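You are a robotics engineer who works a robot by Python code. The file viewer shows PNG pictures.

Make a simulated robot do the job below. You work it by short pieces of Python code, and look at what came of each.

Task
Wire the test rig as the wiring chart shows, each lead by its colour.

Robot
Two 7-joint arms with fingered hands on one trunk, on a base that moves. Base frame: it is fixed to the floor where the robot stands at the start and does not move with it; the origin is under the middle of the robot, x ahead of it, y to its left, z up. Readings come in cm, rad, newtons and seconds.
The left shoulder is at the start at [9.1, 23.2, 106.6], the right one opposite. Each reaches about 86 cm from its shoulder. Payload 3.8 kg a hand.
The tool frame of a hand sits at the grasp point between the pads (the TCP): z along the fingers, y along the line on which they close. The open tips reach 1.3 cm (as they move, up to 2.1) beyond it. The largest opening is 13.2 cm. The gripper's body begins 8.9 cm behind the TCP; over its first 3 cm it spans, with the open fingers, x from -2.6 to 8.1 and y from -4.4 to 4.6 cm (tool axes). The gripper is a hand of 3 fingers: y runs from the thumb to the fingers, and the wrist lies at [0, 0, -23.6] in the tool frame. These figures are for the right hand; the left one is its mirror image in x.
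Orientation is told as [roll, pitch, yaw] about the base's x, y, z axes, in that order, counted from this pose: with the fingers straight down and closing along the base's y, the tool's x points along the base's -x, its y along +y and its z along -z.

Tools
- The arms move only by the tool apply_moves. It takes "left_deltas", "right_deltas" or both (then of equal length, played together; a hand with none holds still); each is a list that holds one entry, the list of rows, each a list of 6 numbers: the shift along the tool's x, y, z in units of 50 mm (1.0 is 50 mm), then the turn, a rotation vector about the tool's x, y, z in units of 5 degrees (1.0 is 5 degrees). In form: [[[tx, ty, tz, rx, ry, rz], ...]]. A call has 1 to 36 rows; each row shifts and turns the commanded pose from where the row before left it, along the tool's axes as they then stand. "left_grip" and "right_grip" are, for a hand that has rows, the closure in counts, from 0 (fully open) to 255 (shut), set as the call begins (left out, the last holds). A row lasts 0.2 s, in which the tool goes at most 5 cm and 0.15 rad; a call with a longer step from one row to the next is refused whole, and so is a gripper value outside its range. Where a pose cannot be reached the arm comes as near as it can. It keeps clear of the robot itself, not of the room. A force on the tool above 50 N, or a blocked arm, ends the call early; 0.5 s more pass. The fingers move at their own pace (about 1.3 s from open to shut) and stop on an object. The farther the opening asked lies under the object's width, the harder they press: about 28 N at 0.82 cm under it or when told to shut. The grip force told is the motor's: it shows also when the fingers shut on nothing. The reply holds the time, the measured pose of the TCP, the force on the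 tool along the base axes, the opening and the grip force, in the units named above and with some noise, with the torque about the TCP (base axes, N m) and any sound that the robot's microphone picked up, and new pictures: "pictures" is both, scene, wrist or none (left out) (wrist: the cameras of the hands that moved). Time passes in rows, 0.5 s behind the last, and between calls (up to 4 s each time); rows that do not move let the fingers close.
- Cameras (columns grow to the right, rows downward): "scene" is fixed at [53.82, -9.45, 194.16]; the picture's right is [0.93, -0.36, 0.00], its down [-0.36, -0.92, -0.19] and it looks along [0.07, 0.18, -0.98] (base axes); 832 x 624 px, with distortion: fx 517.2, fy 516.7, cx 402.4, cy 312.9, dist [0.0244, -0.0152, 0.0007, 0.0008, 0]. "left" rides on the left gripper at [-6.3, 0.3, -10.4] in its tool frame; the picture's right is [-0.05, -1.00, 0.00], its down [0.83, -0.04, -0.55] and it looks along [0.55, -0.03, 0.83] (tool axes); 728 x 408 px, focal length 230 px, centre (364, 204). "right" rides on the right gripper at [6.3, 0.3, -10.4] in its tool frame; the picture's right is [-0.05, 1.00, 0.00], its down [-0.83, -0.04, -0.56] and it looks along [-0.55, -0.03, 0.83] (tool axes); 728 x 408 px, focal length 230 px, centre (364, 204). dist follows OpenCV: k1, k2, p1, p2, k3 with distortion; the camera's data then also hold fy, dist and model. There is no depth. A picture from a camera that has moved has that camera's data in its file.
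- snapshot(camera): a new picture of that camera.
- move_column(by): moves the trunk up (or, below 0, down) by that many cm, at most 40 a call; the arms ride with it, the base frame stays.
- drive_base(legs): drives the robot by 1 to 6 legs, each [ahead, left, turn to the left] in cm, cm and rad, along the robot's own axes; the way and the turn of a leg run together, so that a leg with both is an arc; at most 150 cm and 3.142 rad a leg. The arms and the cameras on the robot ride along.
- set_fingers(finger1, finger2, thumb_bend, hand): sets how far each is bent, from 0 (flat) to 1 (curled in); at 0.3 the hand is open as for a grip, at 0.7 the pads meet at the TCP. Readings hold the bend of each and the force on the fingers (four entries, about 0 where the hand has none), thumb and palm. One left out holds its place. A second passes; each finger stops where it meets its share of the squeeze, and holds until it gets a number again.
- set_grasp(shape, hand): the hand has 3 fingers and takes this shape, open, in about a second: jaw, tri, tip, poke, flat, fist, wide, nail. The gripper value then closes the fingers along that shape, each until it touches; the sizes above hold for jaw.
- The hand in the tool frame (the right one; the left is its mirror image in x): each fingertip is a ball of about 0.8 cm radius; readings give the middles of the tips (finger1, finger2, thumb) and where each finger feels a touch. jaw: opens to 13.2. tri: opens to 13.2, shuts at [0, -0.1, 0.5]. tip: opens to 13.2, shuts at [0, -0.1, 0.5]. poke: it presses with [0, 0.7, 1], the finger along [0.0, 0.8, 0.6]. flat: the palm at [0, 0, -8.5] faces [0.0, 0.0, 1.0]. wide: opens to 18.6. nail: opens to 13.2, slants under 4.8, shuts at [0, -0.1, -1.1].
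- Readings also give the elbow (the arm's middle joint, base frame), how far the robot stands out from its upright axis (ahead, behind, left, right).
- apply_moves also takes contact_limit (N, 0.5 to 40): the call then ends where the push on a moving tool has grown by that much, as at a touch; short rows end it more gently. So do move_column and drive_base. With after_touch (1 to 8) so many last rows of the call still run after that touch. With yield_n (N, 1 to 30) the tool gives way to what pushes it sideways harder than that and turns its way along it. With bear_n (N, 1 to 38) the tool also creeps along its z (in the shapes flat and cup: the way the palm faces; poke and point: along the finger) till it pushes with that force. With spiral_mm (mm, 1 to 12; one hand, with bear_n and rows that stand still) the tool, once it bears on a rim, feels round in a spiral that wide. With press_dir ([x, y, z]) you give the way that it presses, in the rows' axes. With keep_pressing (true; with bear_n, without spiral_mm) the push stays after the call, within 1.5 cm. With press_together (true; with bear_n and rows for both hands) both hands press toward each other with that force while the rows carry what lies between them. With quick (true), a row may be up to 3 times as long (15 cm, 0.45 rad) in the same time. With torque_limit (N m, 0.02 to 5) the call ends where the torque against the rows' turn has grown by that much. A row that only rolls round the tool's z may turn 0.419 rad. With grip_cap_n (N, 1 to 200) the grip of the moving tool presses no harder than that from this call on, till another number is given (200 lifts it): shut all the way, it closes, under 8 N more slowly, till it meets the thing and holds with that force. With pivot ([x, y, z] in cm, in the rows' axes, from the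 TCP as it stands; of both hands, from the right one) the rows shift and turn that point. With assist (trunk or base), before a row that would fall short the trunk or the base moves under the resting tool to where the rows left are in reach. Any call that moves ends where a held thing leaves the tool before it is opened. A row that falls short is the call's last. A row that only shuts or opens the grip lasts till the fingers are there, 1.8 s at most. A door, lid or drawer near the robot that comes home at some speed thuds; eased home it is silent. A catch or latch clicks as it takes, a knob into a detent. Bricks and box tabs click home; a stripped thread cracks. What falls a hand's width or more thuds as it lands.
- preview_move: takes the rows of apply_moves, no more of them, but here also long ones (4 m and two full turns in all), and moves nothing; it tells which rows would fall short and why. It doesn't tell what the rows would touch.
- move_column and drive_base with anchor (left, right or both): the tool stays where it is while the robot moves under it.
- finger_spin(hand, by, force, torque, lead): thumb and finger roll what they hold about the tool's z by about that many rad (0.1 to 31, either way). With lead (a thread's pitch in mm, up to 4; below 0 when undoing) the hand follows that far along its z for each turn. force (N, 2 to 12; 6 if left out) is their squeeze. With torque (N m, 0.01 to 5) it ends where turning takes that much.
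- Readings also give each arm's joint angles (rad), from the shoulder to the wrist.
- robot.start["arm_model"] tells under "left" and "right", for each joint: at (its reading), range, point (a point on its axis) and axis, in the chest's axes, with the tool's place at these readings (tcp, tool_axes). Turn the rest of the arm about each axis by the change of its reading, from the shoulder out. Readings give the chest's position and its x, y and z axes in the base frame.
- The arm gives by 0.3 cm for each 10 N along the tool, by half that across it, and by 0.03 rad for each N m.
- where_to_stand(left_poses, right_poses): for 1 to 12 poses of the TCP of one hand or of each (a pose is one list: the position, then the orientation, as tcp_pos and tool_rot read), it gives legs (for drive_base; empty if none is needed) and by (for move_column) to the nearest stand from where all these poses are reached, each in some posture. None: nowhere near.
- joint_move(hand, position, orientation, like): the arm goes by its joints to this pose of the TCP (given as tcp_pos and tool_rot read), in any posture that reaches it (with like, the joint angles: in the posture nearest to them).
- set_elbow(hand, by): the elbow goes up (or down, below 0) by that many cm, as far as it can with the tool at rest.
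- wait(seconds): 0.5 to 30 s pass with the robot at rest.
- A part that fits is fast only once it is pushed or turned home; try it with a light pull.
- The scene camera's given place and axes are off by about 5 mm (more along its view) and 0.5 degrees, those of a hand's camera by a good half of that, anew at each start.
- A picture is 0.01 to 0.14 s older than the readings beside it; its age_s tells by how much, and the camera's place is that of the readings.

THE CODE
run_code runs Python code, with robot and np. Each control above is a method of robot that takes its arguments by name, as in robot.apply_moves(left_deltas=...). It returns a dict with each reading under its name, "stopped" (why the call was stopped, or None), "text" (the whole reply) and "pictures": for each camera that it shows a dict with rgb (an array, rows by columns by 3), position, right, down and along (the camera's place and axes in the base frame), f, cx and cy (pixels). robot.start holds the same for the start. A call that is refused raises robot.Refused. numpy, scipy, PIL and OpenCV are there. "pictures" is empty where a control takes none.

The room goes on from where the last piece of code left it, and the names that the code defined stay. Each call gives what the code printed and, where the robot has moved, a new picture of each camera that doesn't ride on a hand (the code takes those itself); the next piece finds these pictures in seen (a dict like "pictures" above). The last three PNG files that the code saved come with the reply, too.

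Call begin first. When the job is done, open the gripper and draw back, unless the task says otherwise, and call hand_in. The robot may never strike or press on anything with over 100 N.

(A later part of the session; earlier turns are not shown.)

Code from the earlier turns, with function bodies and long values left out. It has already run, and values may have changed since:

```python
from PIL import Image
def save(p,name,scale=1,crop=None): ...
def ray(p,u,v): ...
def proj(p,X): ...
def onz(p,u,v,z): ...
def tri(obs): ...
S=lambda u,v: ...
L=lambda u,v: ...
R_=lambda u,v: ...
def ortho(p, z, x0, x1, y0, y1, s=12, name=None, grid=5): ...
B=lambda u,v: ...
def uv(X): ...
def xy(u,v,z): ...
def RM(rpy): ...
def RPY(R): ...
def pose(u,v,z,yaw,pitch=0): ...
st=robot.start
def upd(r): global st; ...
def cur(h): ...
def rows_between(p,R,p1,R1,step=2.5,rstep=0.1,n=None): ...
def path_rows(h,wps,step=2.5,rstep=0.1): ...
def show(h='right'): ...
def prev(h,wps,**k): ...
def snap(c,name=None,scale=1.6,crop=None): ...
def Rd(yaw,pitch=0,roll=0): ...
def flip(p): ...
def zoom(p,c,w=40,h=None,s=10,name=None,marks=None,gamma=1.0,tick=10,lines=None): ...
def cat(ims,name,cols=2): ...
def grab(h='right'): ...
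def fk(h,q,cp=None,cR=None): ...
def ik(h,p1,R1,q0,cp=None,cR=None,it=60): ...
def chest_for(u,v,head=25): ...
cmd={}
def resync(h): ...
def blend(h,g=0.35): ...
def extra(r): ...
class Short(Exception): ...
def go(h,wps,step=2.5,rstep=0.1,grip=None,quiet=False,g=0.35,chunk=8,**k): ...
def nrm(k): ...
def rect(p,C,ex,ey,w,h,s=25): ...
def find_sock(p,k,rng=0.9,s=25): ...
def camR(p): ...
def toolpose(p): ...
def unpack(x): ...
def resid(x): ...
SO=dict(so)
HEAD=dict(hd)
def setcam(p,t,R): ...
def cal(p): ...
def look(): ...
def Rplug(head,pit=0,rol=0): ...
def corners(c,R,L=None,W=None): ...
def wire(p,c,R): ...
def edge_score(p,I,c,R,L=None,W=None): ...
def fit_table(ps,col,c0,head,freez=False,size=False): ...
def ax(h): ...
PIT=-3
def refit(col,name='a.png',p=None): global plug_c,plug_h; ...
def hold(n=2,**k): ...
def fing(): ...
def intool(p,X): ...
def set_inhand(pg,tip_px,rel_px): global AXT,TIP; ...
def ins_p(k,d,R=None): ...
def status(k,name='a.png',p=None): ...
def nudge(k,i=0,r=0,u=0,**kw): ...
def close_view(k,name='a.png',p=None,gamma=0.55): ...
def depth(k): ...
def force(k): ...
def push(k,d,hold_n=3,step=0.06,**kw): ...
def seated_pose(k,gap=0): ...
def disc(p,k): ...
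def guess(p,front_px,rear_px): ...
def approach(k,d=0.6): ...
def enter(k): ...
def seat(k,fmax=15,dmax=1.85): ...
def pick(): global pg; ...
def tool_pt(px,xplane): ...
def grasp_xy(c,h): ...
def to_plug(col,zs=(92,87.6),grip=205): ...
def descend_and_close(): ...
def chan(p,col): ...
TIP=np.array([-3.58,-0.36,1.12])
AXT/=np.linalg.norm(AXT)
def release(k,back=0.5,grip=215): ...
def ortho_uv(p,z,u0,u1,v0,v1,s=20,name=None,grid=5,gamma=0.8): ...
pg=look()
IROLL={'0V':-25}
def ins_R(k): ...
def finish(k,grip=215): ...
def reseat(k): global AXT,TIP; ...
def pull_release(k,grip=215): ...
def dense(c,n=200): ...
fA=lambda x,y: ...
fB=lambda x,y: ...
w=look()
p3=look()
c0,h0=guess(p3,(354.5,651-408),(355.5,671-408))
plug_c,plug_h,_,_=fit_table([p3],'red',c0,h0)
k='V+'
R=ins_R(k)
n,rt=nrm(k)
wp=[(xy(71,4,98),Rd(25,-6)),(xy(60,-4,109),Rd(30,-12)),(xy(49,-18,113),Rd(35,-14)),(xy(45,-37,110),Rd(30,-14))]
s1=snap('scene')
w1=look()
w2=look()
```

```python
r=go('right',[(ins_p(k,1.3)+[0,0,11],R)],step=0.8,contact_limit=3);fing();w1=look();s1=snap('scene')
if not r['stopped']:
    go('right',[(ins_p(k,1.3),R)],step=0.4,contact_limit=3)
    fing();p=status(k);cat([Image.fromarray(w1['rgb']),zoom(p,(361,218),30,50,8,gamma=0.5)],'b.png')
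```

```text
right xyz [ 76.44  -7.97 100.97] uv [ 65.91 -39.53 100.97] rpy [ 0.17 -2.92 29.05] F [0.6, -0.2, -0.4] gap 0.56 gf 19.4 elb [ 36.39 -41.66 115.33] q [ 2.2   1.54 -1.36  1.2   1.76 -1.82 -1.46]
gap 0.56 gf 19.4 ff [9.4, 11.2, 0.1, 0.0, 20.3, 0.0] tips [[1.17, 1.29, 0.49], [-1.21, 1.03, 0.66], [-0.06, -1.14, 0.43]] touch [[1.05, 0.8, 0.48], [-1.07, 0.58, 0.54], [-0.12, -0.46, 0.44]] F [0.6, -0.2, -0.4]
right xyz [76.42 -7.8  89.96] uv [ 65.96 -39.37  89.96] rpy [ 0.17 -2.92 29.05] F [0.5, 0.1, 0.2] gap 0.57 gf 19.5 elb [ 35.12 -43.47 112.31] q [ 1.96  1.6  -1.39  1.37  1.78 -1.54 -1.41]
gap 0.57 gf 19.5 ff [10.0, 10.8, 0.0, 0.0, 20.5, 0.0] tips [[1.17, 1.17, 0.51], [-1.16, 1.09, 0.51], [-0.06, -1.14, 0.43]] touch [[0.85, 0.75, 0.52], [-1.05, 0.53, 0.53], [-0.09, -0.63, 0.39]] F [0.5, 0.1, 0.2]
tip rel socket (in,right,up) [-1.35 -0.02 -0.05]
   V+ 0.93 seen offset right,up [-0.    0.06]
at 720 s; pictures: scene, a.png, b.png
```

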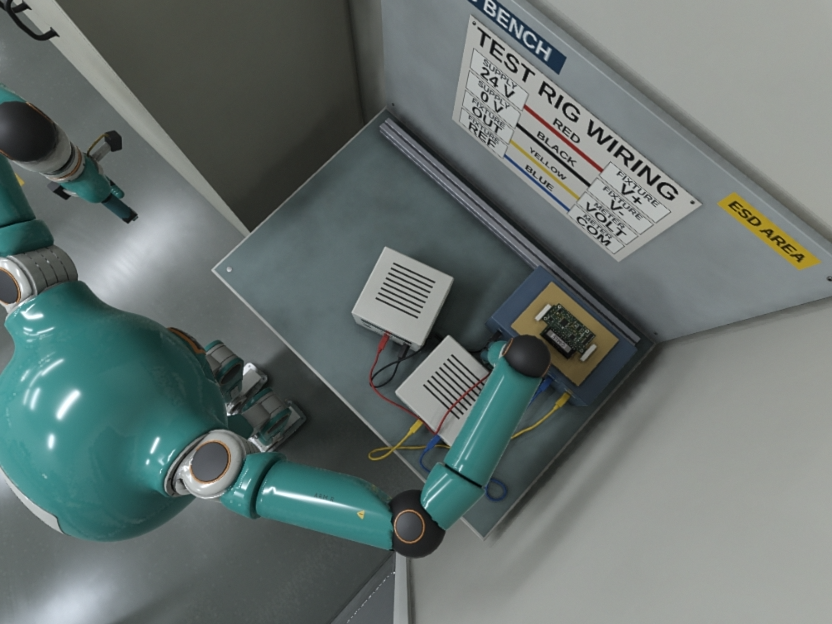

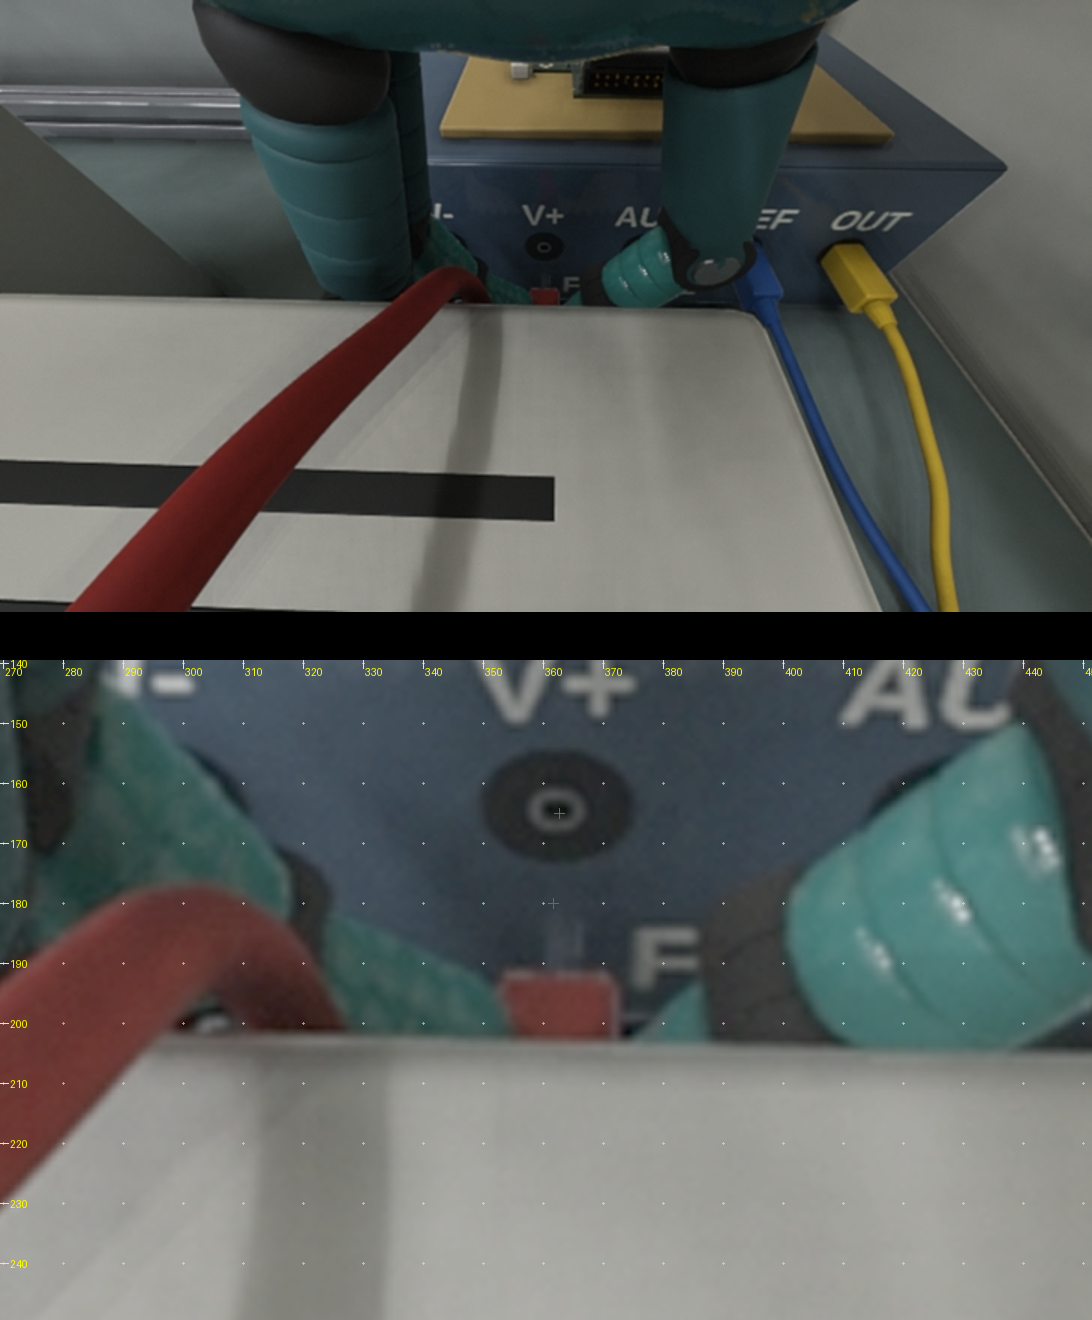

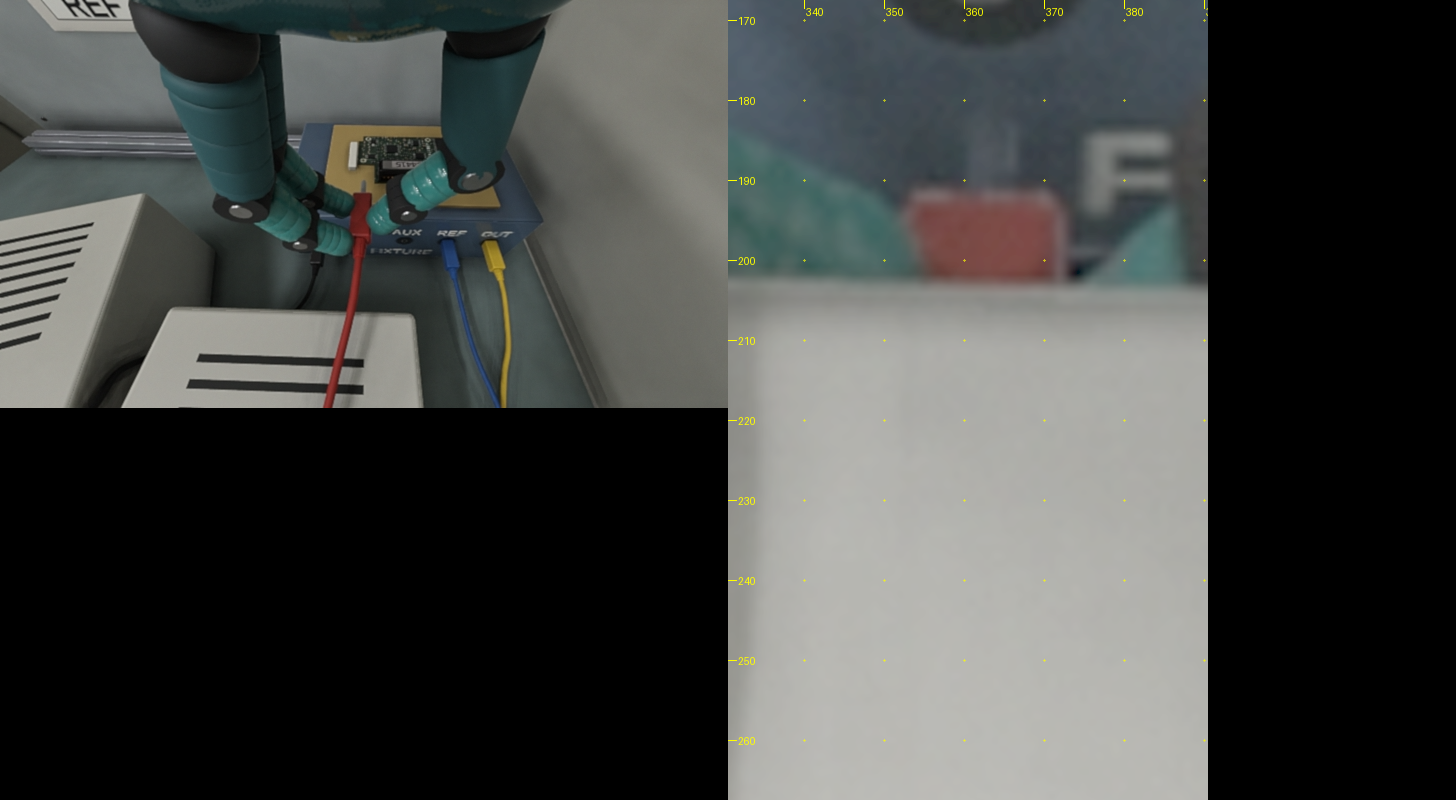

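```python
set_inhand(pg,(363.6,179.3),(358.2,257))
R=ins_R(k);go('right',[(ins_p(k,1.0),R)],quiet=True,step=0.4)
ok=False
if enter(k) and depth(k)[0]>0.25:
    ok=seat(k);print(ok)
    close_view(k,'b.png')
fing()
```

```text
TIP [-3.5  -0.33  1.1 ] AXT [-99.34 -10.22   5.25]
approach 0.92 need right,up [-0.01 -0.  ] in -0.64
STOPPED: stopped in row 17 (right hand): the force on the tool changed by as much as was asked; the commanded pose now lies on the row's line, as far along as the tool got
["stopped in row 17 (right hand): the force on the tool changed by as much as was asked; the commanded pose now lies on the row's line, as far along as the tool got"]
depth [0.58 0.01 0.08] [-1.01 -0.68 -0.4 ]
depth [0.62 0.05 0.09] cmd 0.78 F [-3.8  -0.93 -0.06] T [-0.03, 0.08, 0.0] ff [13.3, 15.1, 0.1, 0.0, 26.6, 0.1] [[0.94, 0.8, 0.55], [-1.16, 0.64, 0.44], [-0.01, -0.54, 0.38]]
depth [0.87 0.1  0.11] cmd 0.98 F [-2.97 -1.8  -0.09] T [-0.02, 0.05, 0.03] ff [13.2, 15.3, 0.0, 0.1, 26.4, 0.0] [[0.98, 0.83, 0.48], [-1.08, 0.56, 0.51], [0.0, -0.44, 0.45]]
depth [ 0.88 -0.03  0.02] cmd 1.18 F [-5.52 -2.11  0.22] T [-0.01, 0.06, 0.06] ff [13.7, 16.2, 0.0, 0.0, 26.4, 0.0] [[1.02, 0.76, 0.46], [-1.1, 0.57, 0.5], [0.0, -0.48, 0.46]]
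depth [0.98 0.01 0.16] cmd 1.38 F [-8.45 -3.12 -0.41] T [0.01, 0.08, 0.09] ff [14.3, 16.7, 0.1, 0.1, 26.4, 0.0] [[1.0, 0.79, 0.5], [-1.06, 0.65, 0.5], [-0.05, -0.5, 0.42]]
depth [1.01 0.02 0.05] cmd 1.58 F [-11.26  -3.08   0.52] T [0.01, 0.1, 0.06] ff [14.8, 16.6, 0.2, 0.0, 26.7, 0.0] [[1.02, 0.79, 0.45], [-1.12, 0.65, 0.57], [0.02, -0.47, 0.41]]
depth [1.12 0.01 0.03] cmd 1.78 F [-15.12  -3.5    0.5 ] T [0.0, 0.09, 0.06] ff [15.1, 16.7, 0.1, 0.0, 26.6, 0.0] [[1.02, 0.8, 0.42], [-1.1, 0.62, 0.55], [-0.03, -0.5, 0.45]]
False
tip rel socket (in,right,up) [1.17 0.04 0.07]
gap 0.5 gf 28.4 ff [15.1, 16.7, 0.1, 0.0, 26.6, 0.0] tips [[1.19, 1.24, 0.52], [-1.2, 1.15, 0.62], [-0.06, -1.14, 0.43]] touch [[1.02, 0.8, 0.42], [-1.1, 0.62, 0.55], [-0.03, -0.5, 0.45]] F [-15.21, -3.11, 0.5]
at 735 s; pictures: scene, a.png, b.png
```

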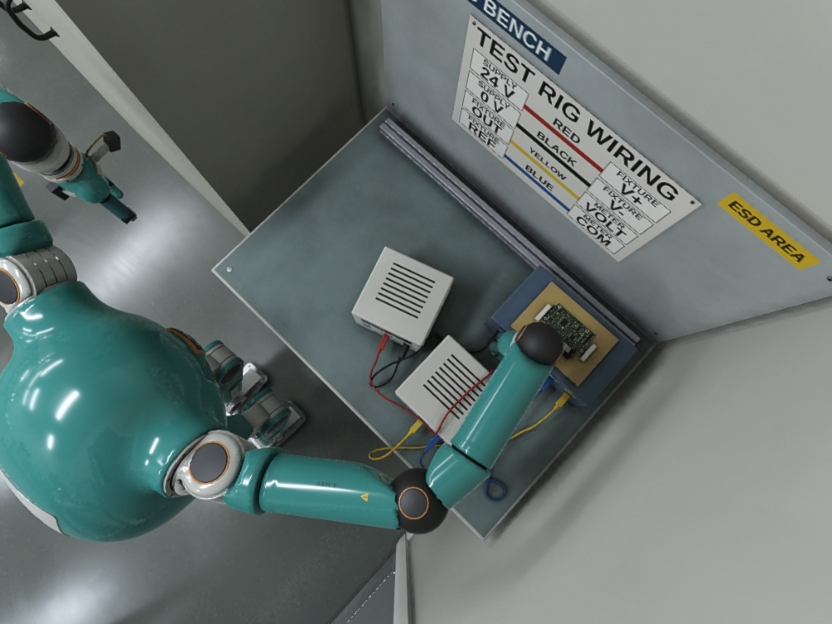

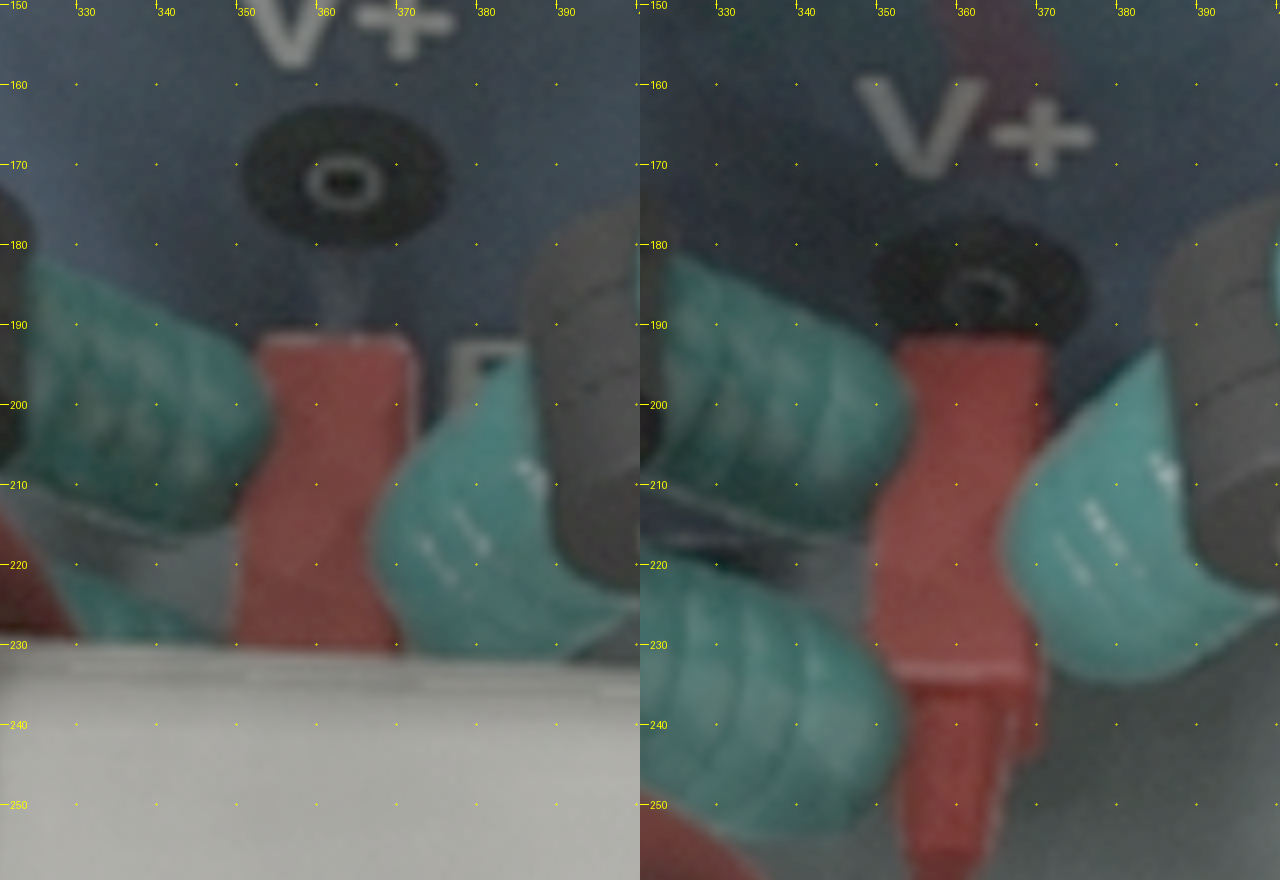

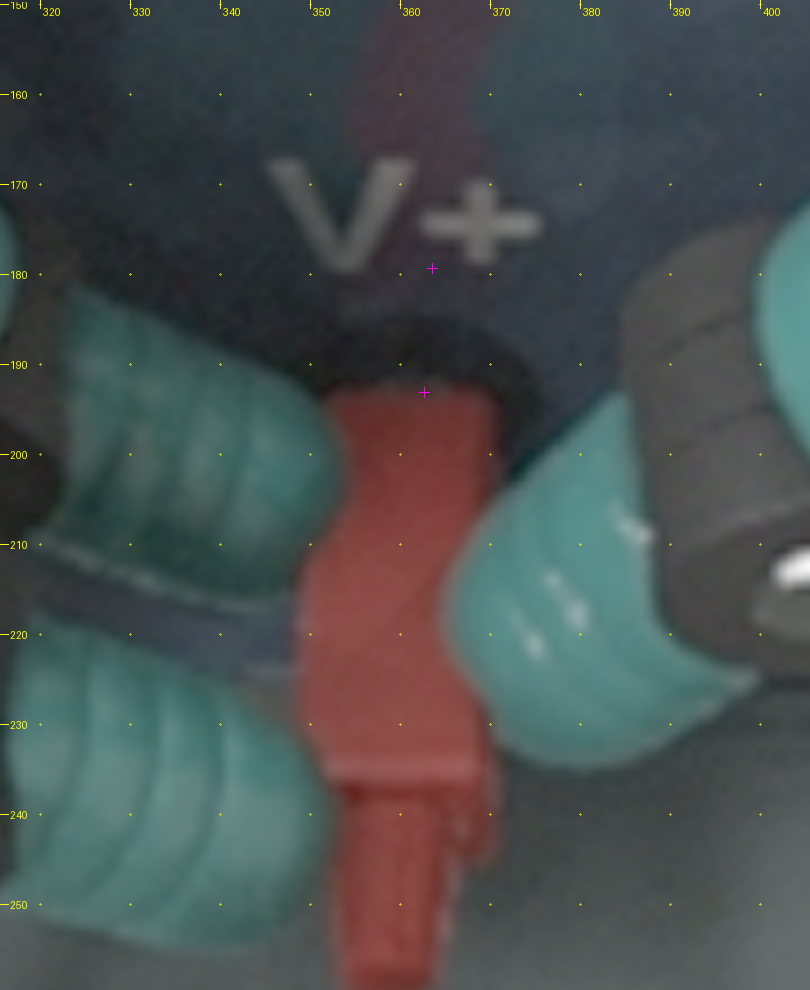

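```python
r=hold(2)
print(k, depth(k), force(k))
```

```text
V+ [1.12 0.01 0.03] [-14.83  -3.29   0.48]
at 735 s; pictures: scene
```

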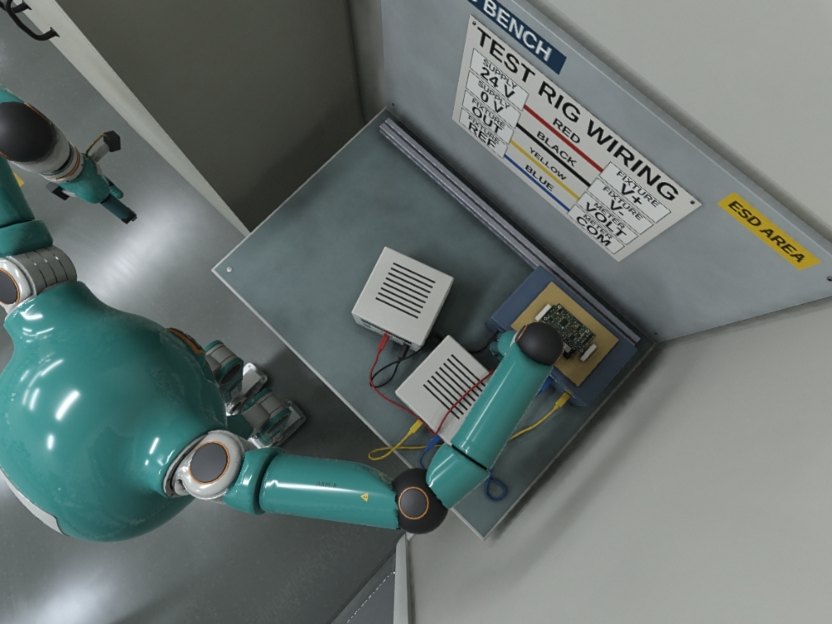

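```python
r=nudge(k,0,-0.06,0)
print(extra(r))
r=hold(3); print(extra(r),depth(k),force(k),st['right_torque']); fing()
p=close_view(k)
```

```text
[]
[] [ 1.13 -0.01  0.04] [-14.49  -2.39   0.32] [-0.04, 0.11, 0.08]
gap 0.5 gf 27.9 ff [15.0, 16.3, 0.0, 0.1, 27.0, 0.0] tips [[1.19, 1.24, 0.52], [-1.2, 1.15, 0.62], [-0.06, -1.14, 0.43]] touch [[1.07, 0.82, 0.55], [-1.1, 0.59, 0.48], [-0.02, -0.52, 0.44]] F [-14.17, -3.86, 0.32]
tip rel socket (in,right,up) [1.19 0.03 0.07]
at 736 s; pictures: scene, a.png
```

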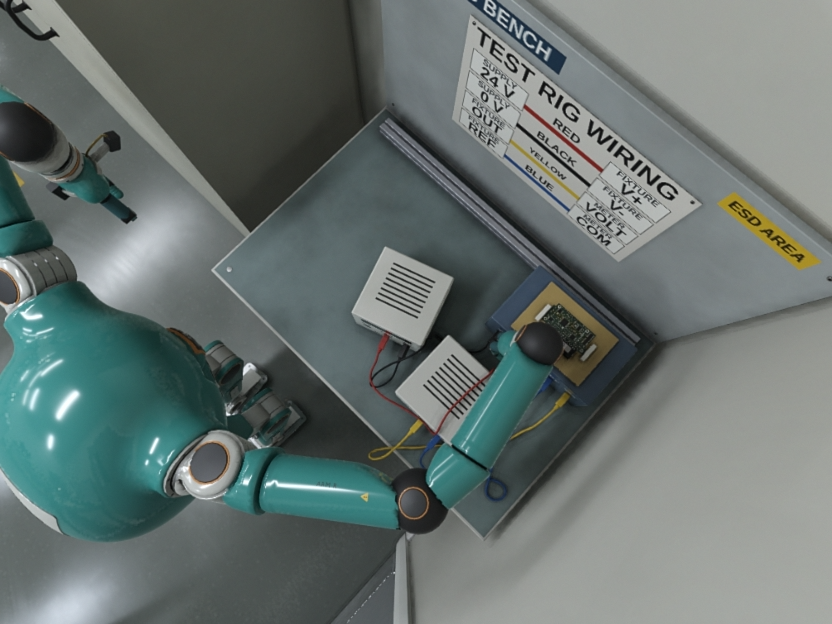

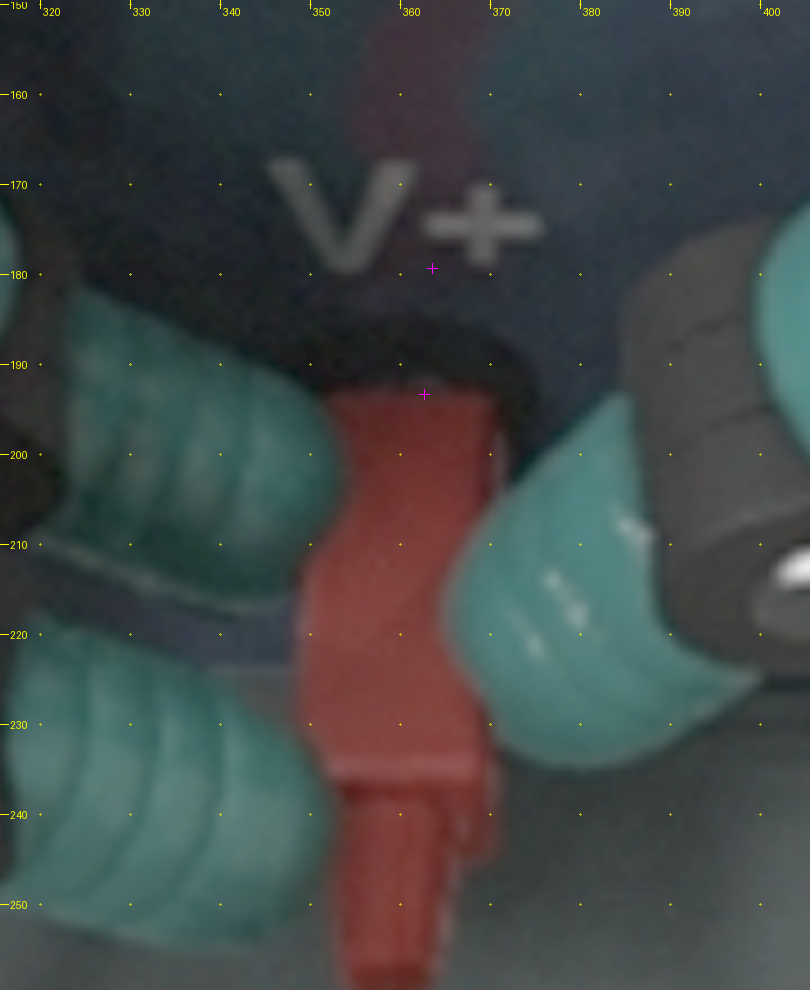

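```python
print(TIP,AXT,{kk:uv(SO[kk]) for kk in ('V-','V+','AUX')})
r=nudge(k,0,-0.08,0); print(extra(r))
r=hold(3); print(extra(r),depth(k),force(k),st['right_torque'])
r=push(k,0.15)
p=close_view(k)
```

```text
[-3.5  -0.33  1.1 ] [-0.99 -0.1   0.05] {'V-': array([ 70.85, -34.91,  89.16]), 'V+': array([ 70.82, -39.41,  89.16]), 'AUX': array([ 70.79, -43.92,  89.16])}
[]
[] [ 1.15 -0.02  0.03] [-13.01  -2.09  -0.15] [-0.05, 0.1, 0.04]
['heard: snap']
depth [ 1.32 -0.01  0.2 ] cmd 1.93 F [-10.04  -1.54   0.68] T [0.02, 0.09, 0.03] ff [14.5, 15.7, 0.1, 0.0, 27.3, 0.1] [[1.06, 0.78, 0.6], [-1.17, 0.6, 0.49], [-0.01, -0.52, 0.42]]
tip rel socket (in,right,up) [ 1.4  -0.06  0.25]
  seen 0.4 [0.06 0.2 ] px [364.28 196.44]  => move right,up [ 0.11 -0.05]
at 739 s; pictures: scene, a.png
```

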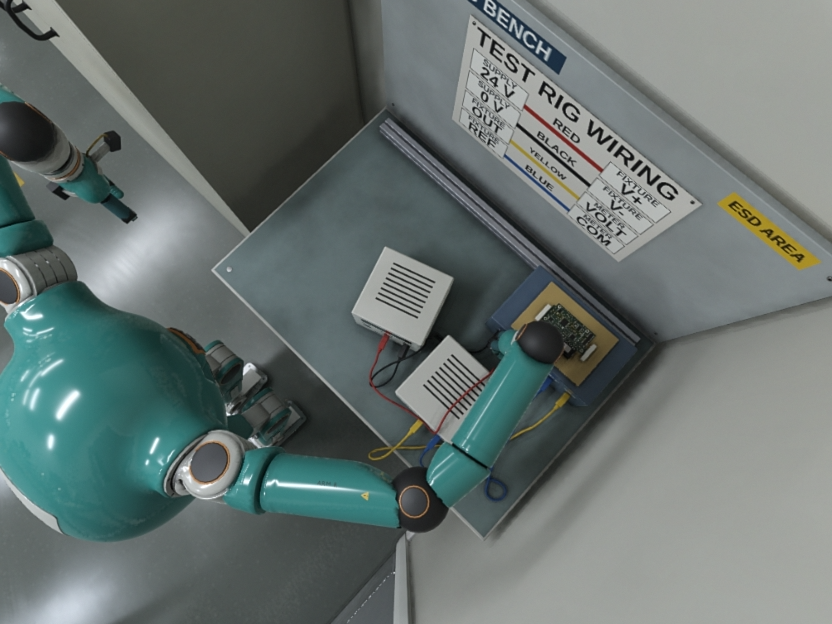

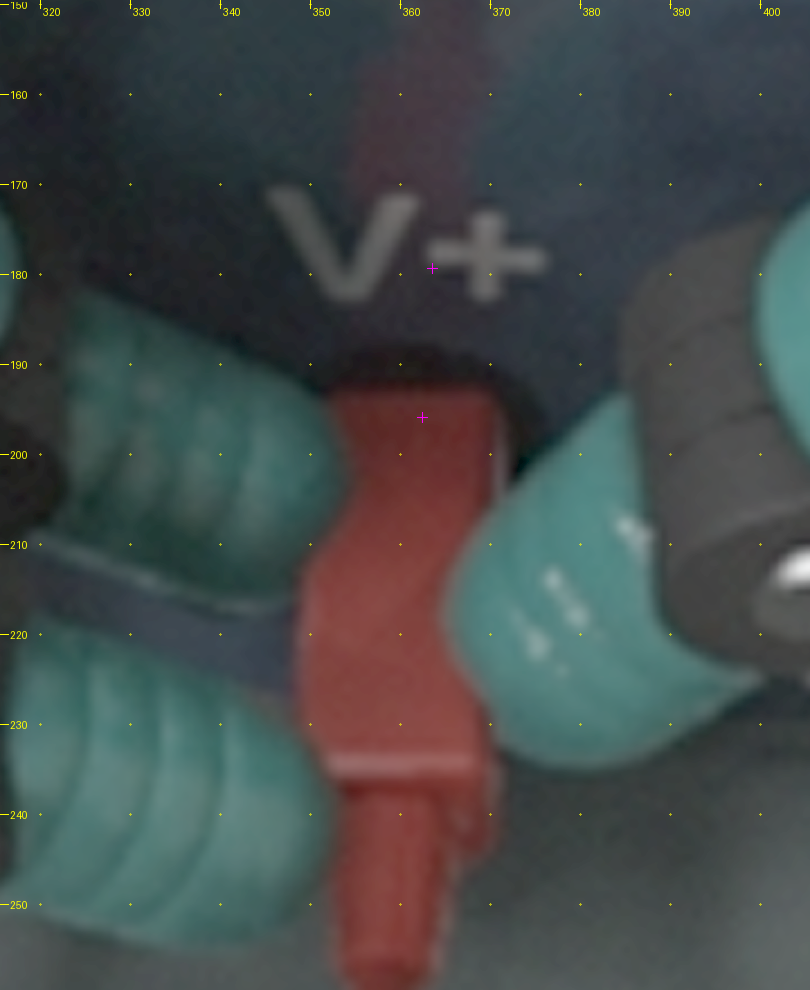

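```python
r=push(k,0.12)
r=push(k,0.1)
p=close_view(k)
```

```text
depth [ 1.43 -0.01  0.18] cmd 2.05 F [-12.12  -2.24  -0.87] T [-0.02, 0.1, 0.05] ff [14.8, 16.1, 0.0, 0.0, 26.8, 0.0] [[1.01, 0.79, 0.48], [-1.15, 0.64, 0.48], [-0.03, -0.58, 0.43]]
depth [ 1.43 -0.01  0.19] cmd 2.15 F [-13.65  -2.53  -1.02] T [0.0, 0.09, 0.04] ff [15.0, 16.2, 0.1, 0.0, 26.5, 0.1] [[1.06, 0.75, 0.5], [-1.06, 0.59, 0.55], [0.01, -0.52, 0.37]]
tip rel socket (in,right,up) [1.55 0.03 0.21]
  seen 0.45 [0.09 0.24] px [363.2  197.59]  => move right,up [0.05 0.03]
at 741 s; pictures: scene, a.png
```

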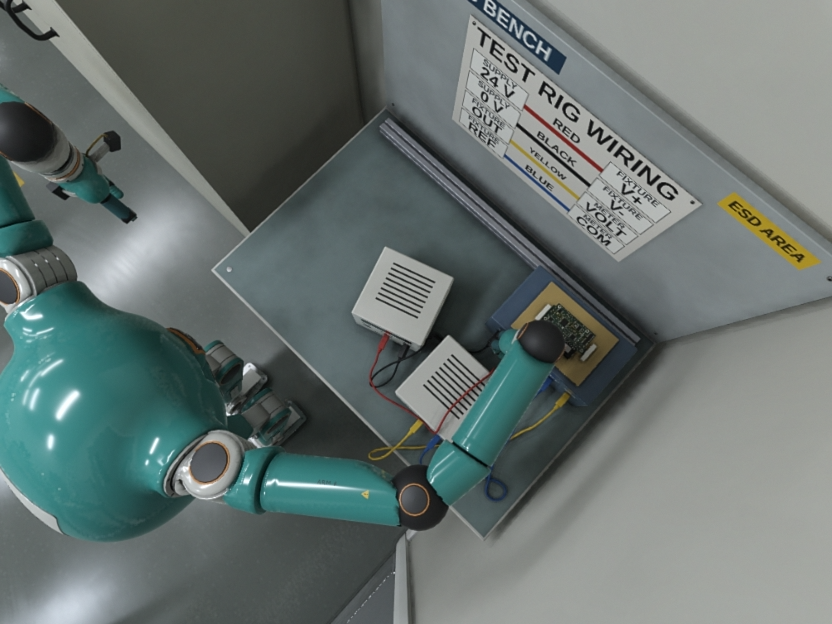

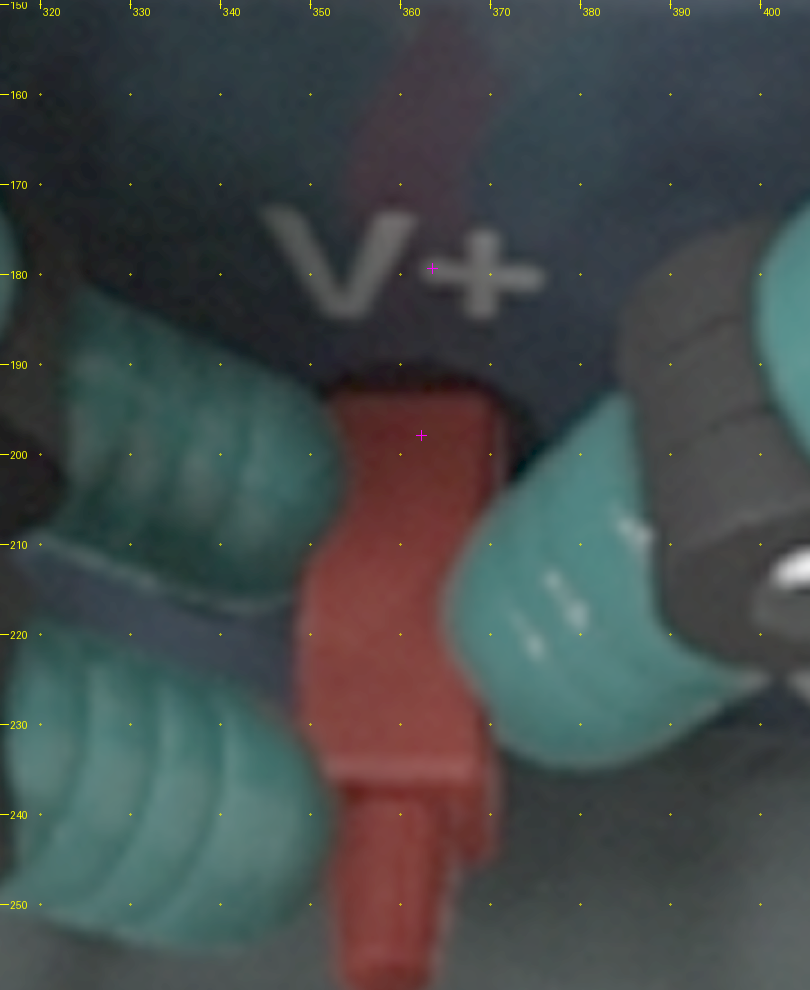

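```python
pull_release(k)
```

```text
depth [ 1.43 -0.03  0.16] cmd 1.65 F [-3.95 -1.15  0.09] T [0.0, 0.03, 0.01] ff [13.4, 15.5, 0.1, 0.1, 27.1, 0.0] [[1.02, 0.81, 0.58], [-1.06, 0.63, 0.51], [-0.12, -0.49, 0.38]]
depth [ 1.42 -0.07  0.17] cmd 1.56 F [-1.3  -1.09 -0.09] T [-0.02, 0.02, 0.01] ff [9.6, 11.8, 0.1, 0.1, 20.0, 0.1] [[1.01, 0.85, 0.58], [-1.04, 0.57, 0.5], [-0.15, -0.52, 0.52]]
depth [ 1.38 -0.04  0.15] cmd 1.47 F [ 1.65 -1.52 -0.28] T [0.01, 0.02, 0.04] ff [12.7, 16.1, 0.0, 0.0, 26.8, 0.0] [[0.93, 0.78, 0.53], [-1.13, 0.66, 0.47], [-0.03, -0.49, 0.4]]
depth [1.46 0.   0.17] cmd 2.02 F [-9.16 -3.58 -1.73] T [-0.05, 0.08, 0.05] ff [15.3, 16.5, 0.1, 0.0, 26.5, 0.0] [[0.96, 0.78, 0.49], [-1.07, 0.56, 0.54], [0.03, -0.53, 0.38]]
depth [ 1.4  -0.06  0.18] cmd 1.62 F [-1.12 -1.35 -0.77] T [0.01, 0.0, 0.04] ff [10.6, 12.6, 0.1, 0.0, 20.9, 0.1] [[0.89, 0.74, 0.42], [-1.01, 0.63, 0.5], [-0.08, -0.56, 0.35]]
gap 2.07 gf 0.0 ff [0.0, 0.0, 0.0, 0.0, 0.1, 0.0] tips [[1.28, 1.89, 0.63], [-1.19, 1.89, 0.63], [0.07, -1.97, 0.33]] touch None F [-0.39, 0.23, 0.04]
at 754 s; pictures: scene, a.png
```

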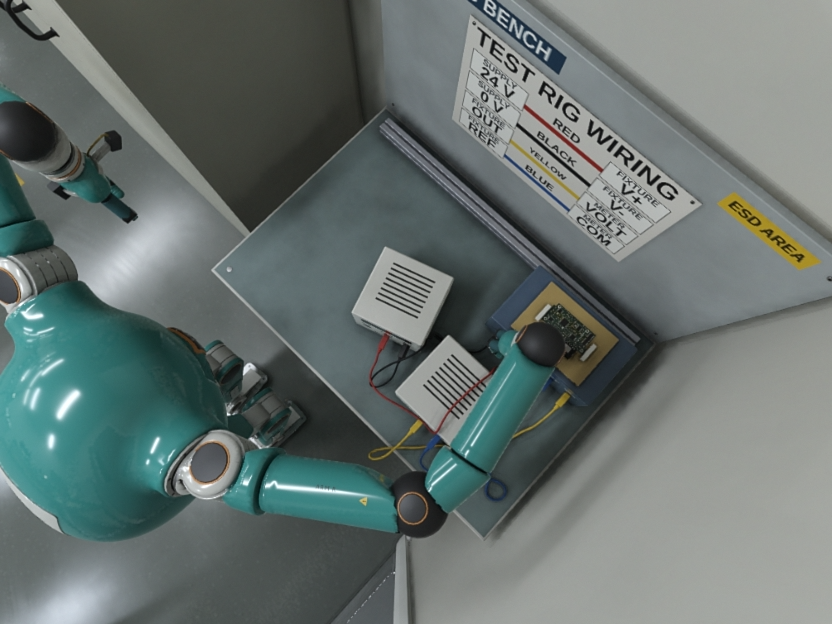

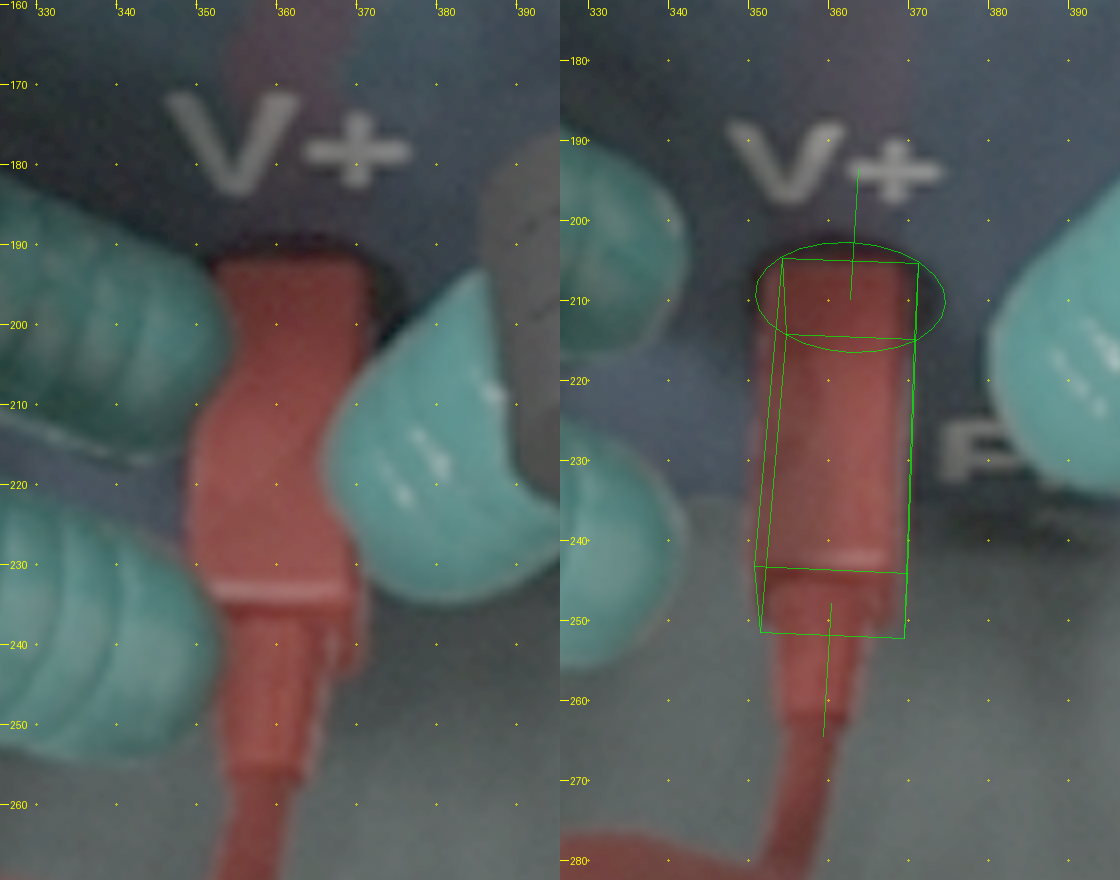

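```python
p0=look(); Image.fromarray(p0['rgb']).resize((1456,816)).save('b.png')
r=go('right',[(cmd['right'][0]+np.array([0,0,5.0]),None)],step=0.6,contact_limit=3)
print(r['stopped'],uv(cur('right')[0]))
p=look(); Image.fromarray(p['rgb']).resize((1456,816)).save('a.png')
```

```text
right xyz [78.46 -6.89 97.3 ] uv [ 68.2 -39.4  97.3] rpy [ 0.17 -2.98 30.42] F [-0.5, -0.2, 0.7] gap 2.07 gf 0.1 elb [ 38.25 -41.13 114.11] q [ 2.08  1.49 -1.31  1.15  1.73 -1.75 -1.51]
None [ 68.2 -39.4  97.3]
at 757 s; pictures: scene, b.png, a.png
```

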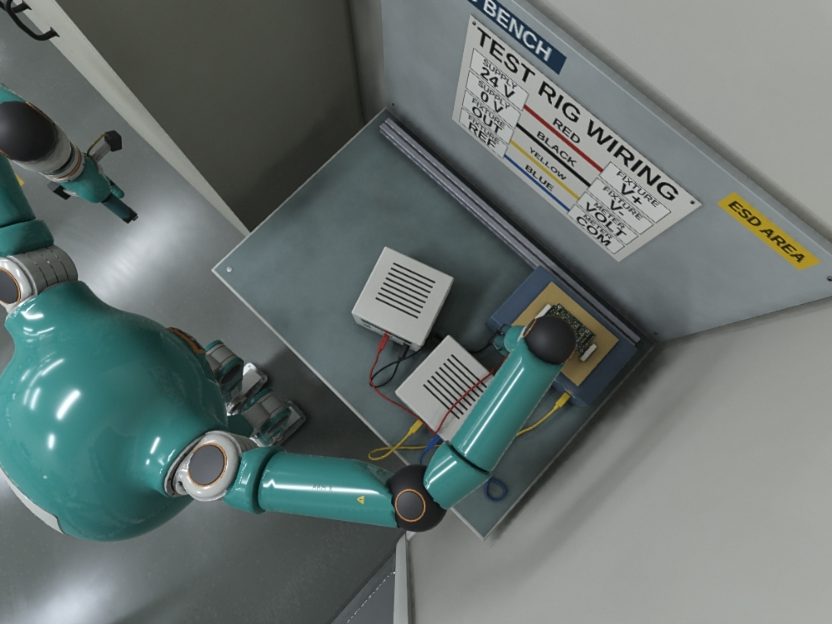

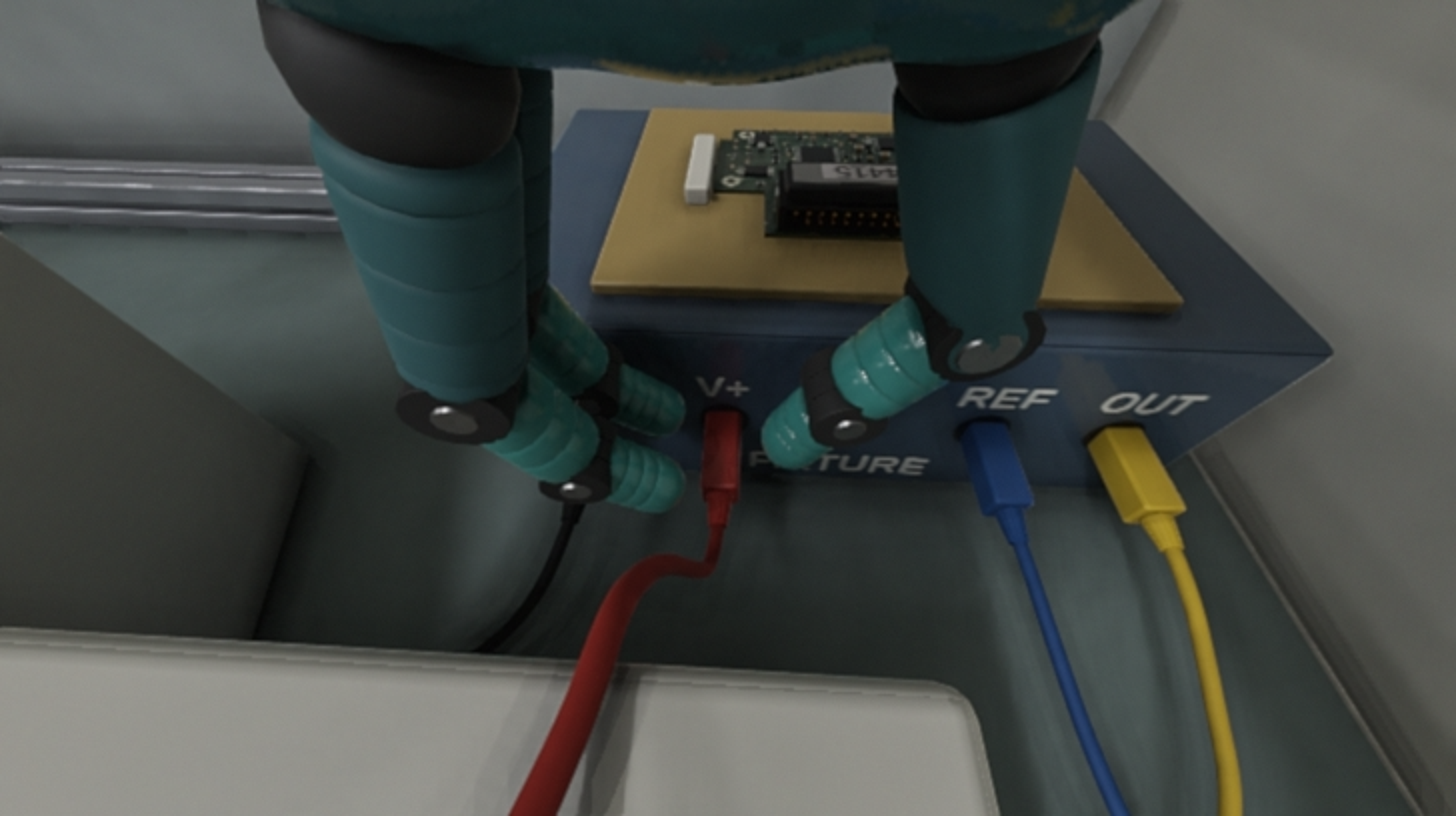

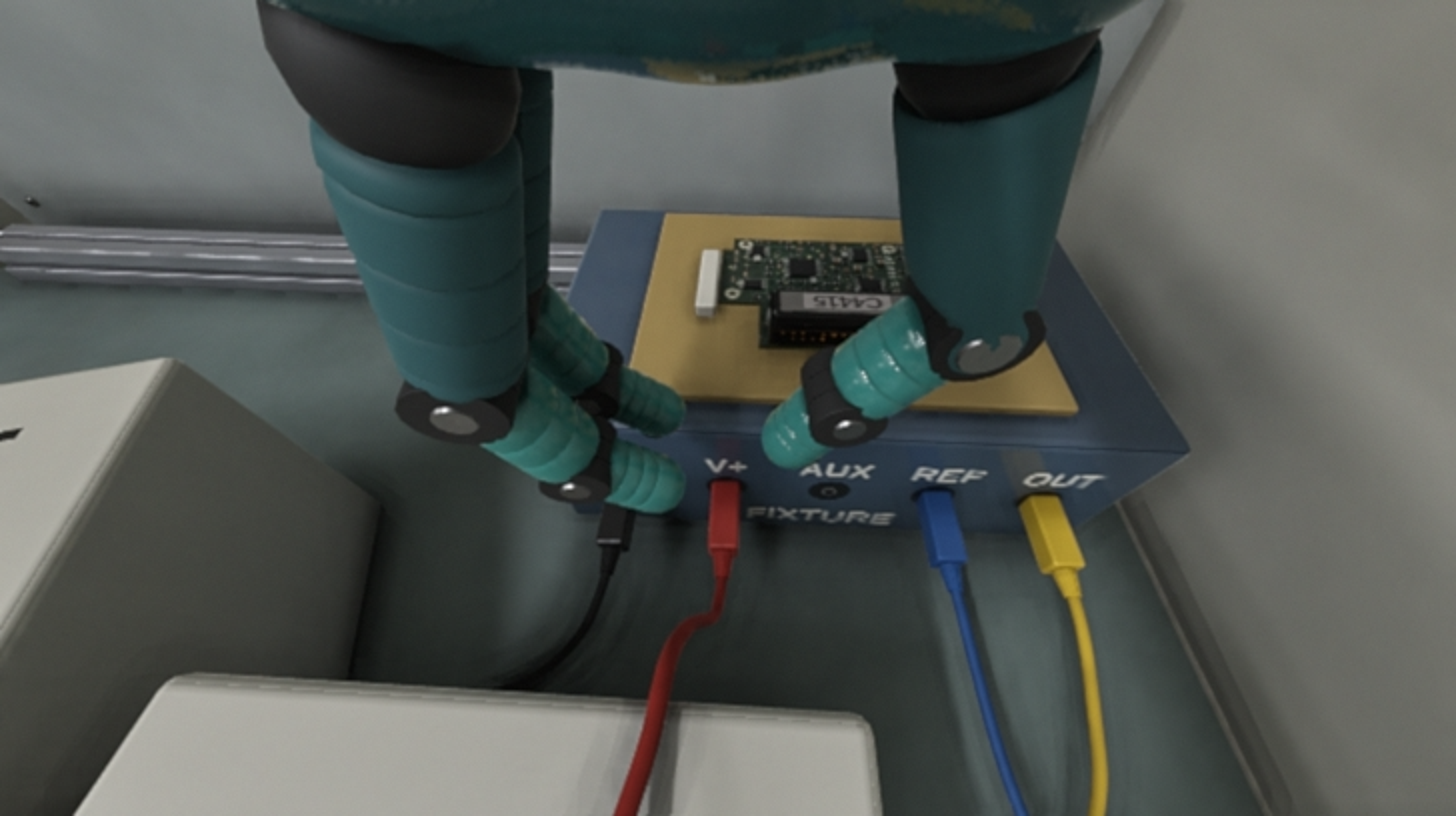

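```python
r=go('right',[(cmd['right'][0]+np.array([0,0,5.0]),None)],step=1.0,contact_limit=3)
print(r['stopped'],uv(cur('right')[0]))
hold(6,right_grip=60)
p=look(); Image.fromarray(p['rgb']).resize((1456,816)).save('a.png')
def chk(p,ks,name,s=10,g=0.5,w=22,h=26):
    ims=[];ims2=[]
    for kk in ks:
        c_,R_p=seated_pose(kk);R_p=Rplug(HEAD[kk],0,IROLL.get(kk,0))
        ims.append(zoom(p,proj(p,c_)[0],w,h,s,gamma=g,lines=wire(p,c_,R_p)+disc(p,kk)))
        ims2.append(zoom(p,proj(p,c_)[0],w,h,s,gamma=g))
    cat(ims,'t1.png');cat(ims2,'t2.png')
    cat([Image.open('t1.png').copy(),Image.open('t2.png').copy()],name,1)
chk(p,['V-','V+','REF','OUT'],'b.png',s=8)
import os
os.remove('t1.png');os.remove('t2.png')
```

```text
right xyz [ 78.5   -6.8  102.14] uv [ 68.27 -39.34 102.14] rpy [ 0.17 -2.98 30.42] F [0.8, -0.1, -0.4] gap 2.07 gf 0.0 elb [ 38.98 -39.89 115.81] q [ 2.2   1.44 -1.33  1.04  1.71 -1.85 -1.55]
None [ 68.27 -39.34 102.14]
at 762 s; pictures: scene, a.png, b.png
```

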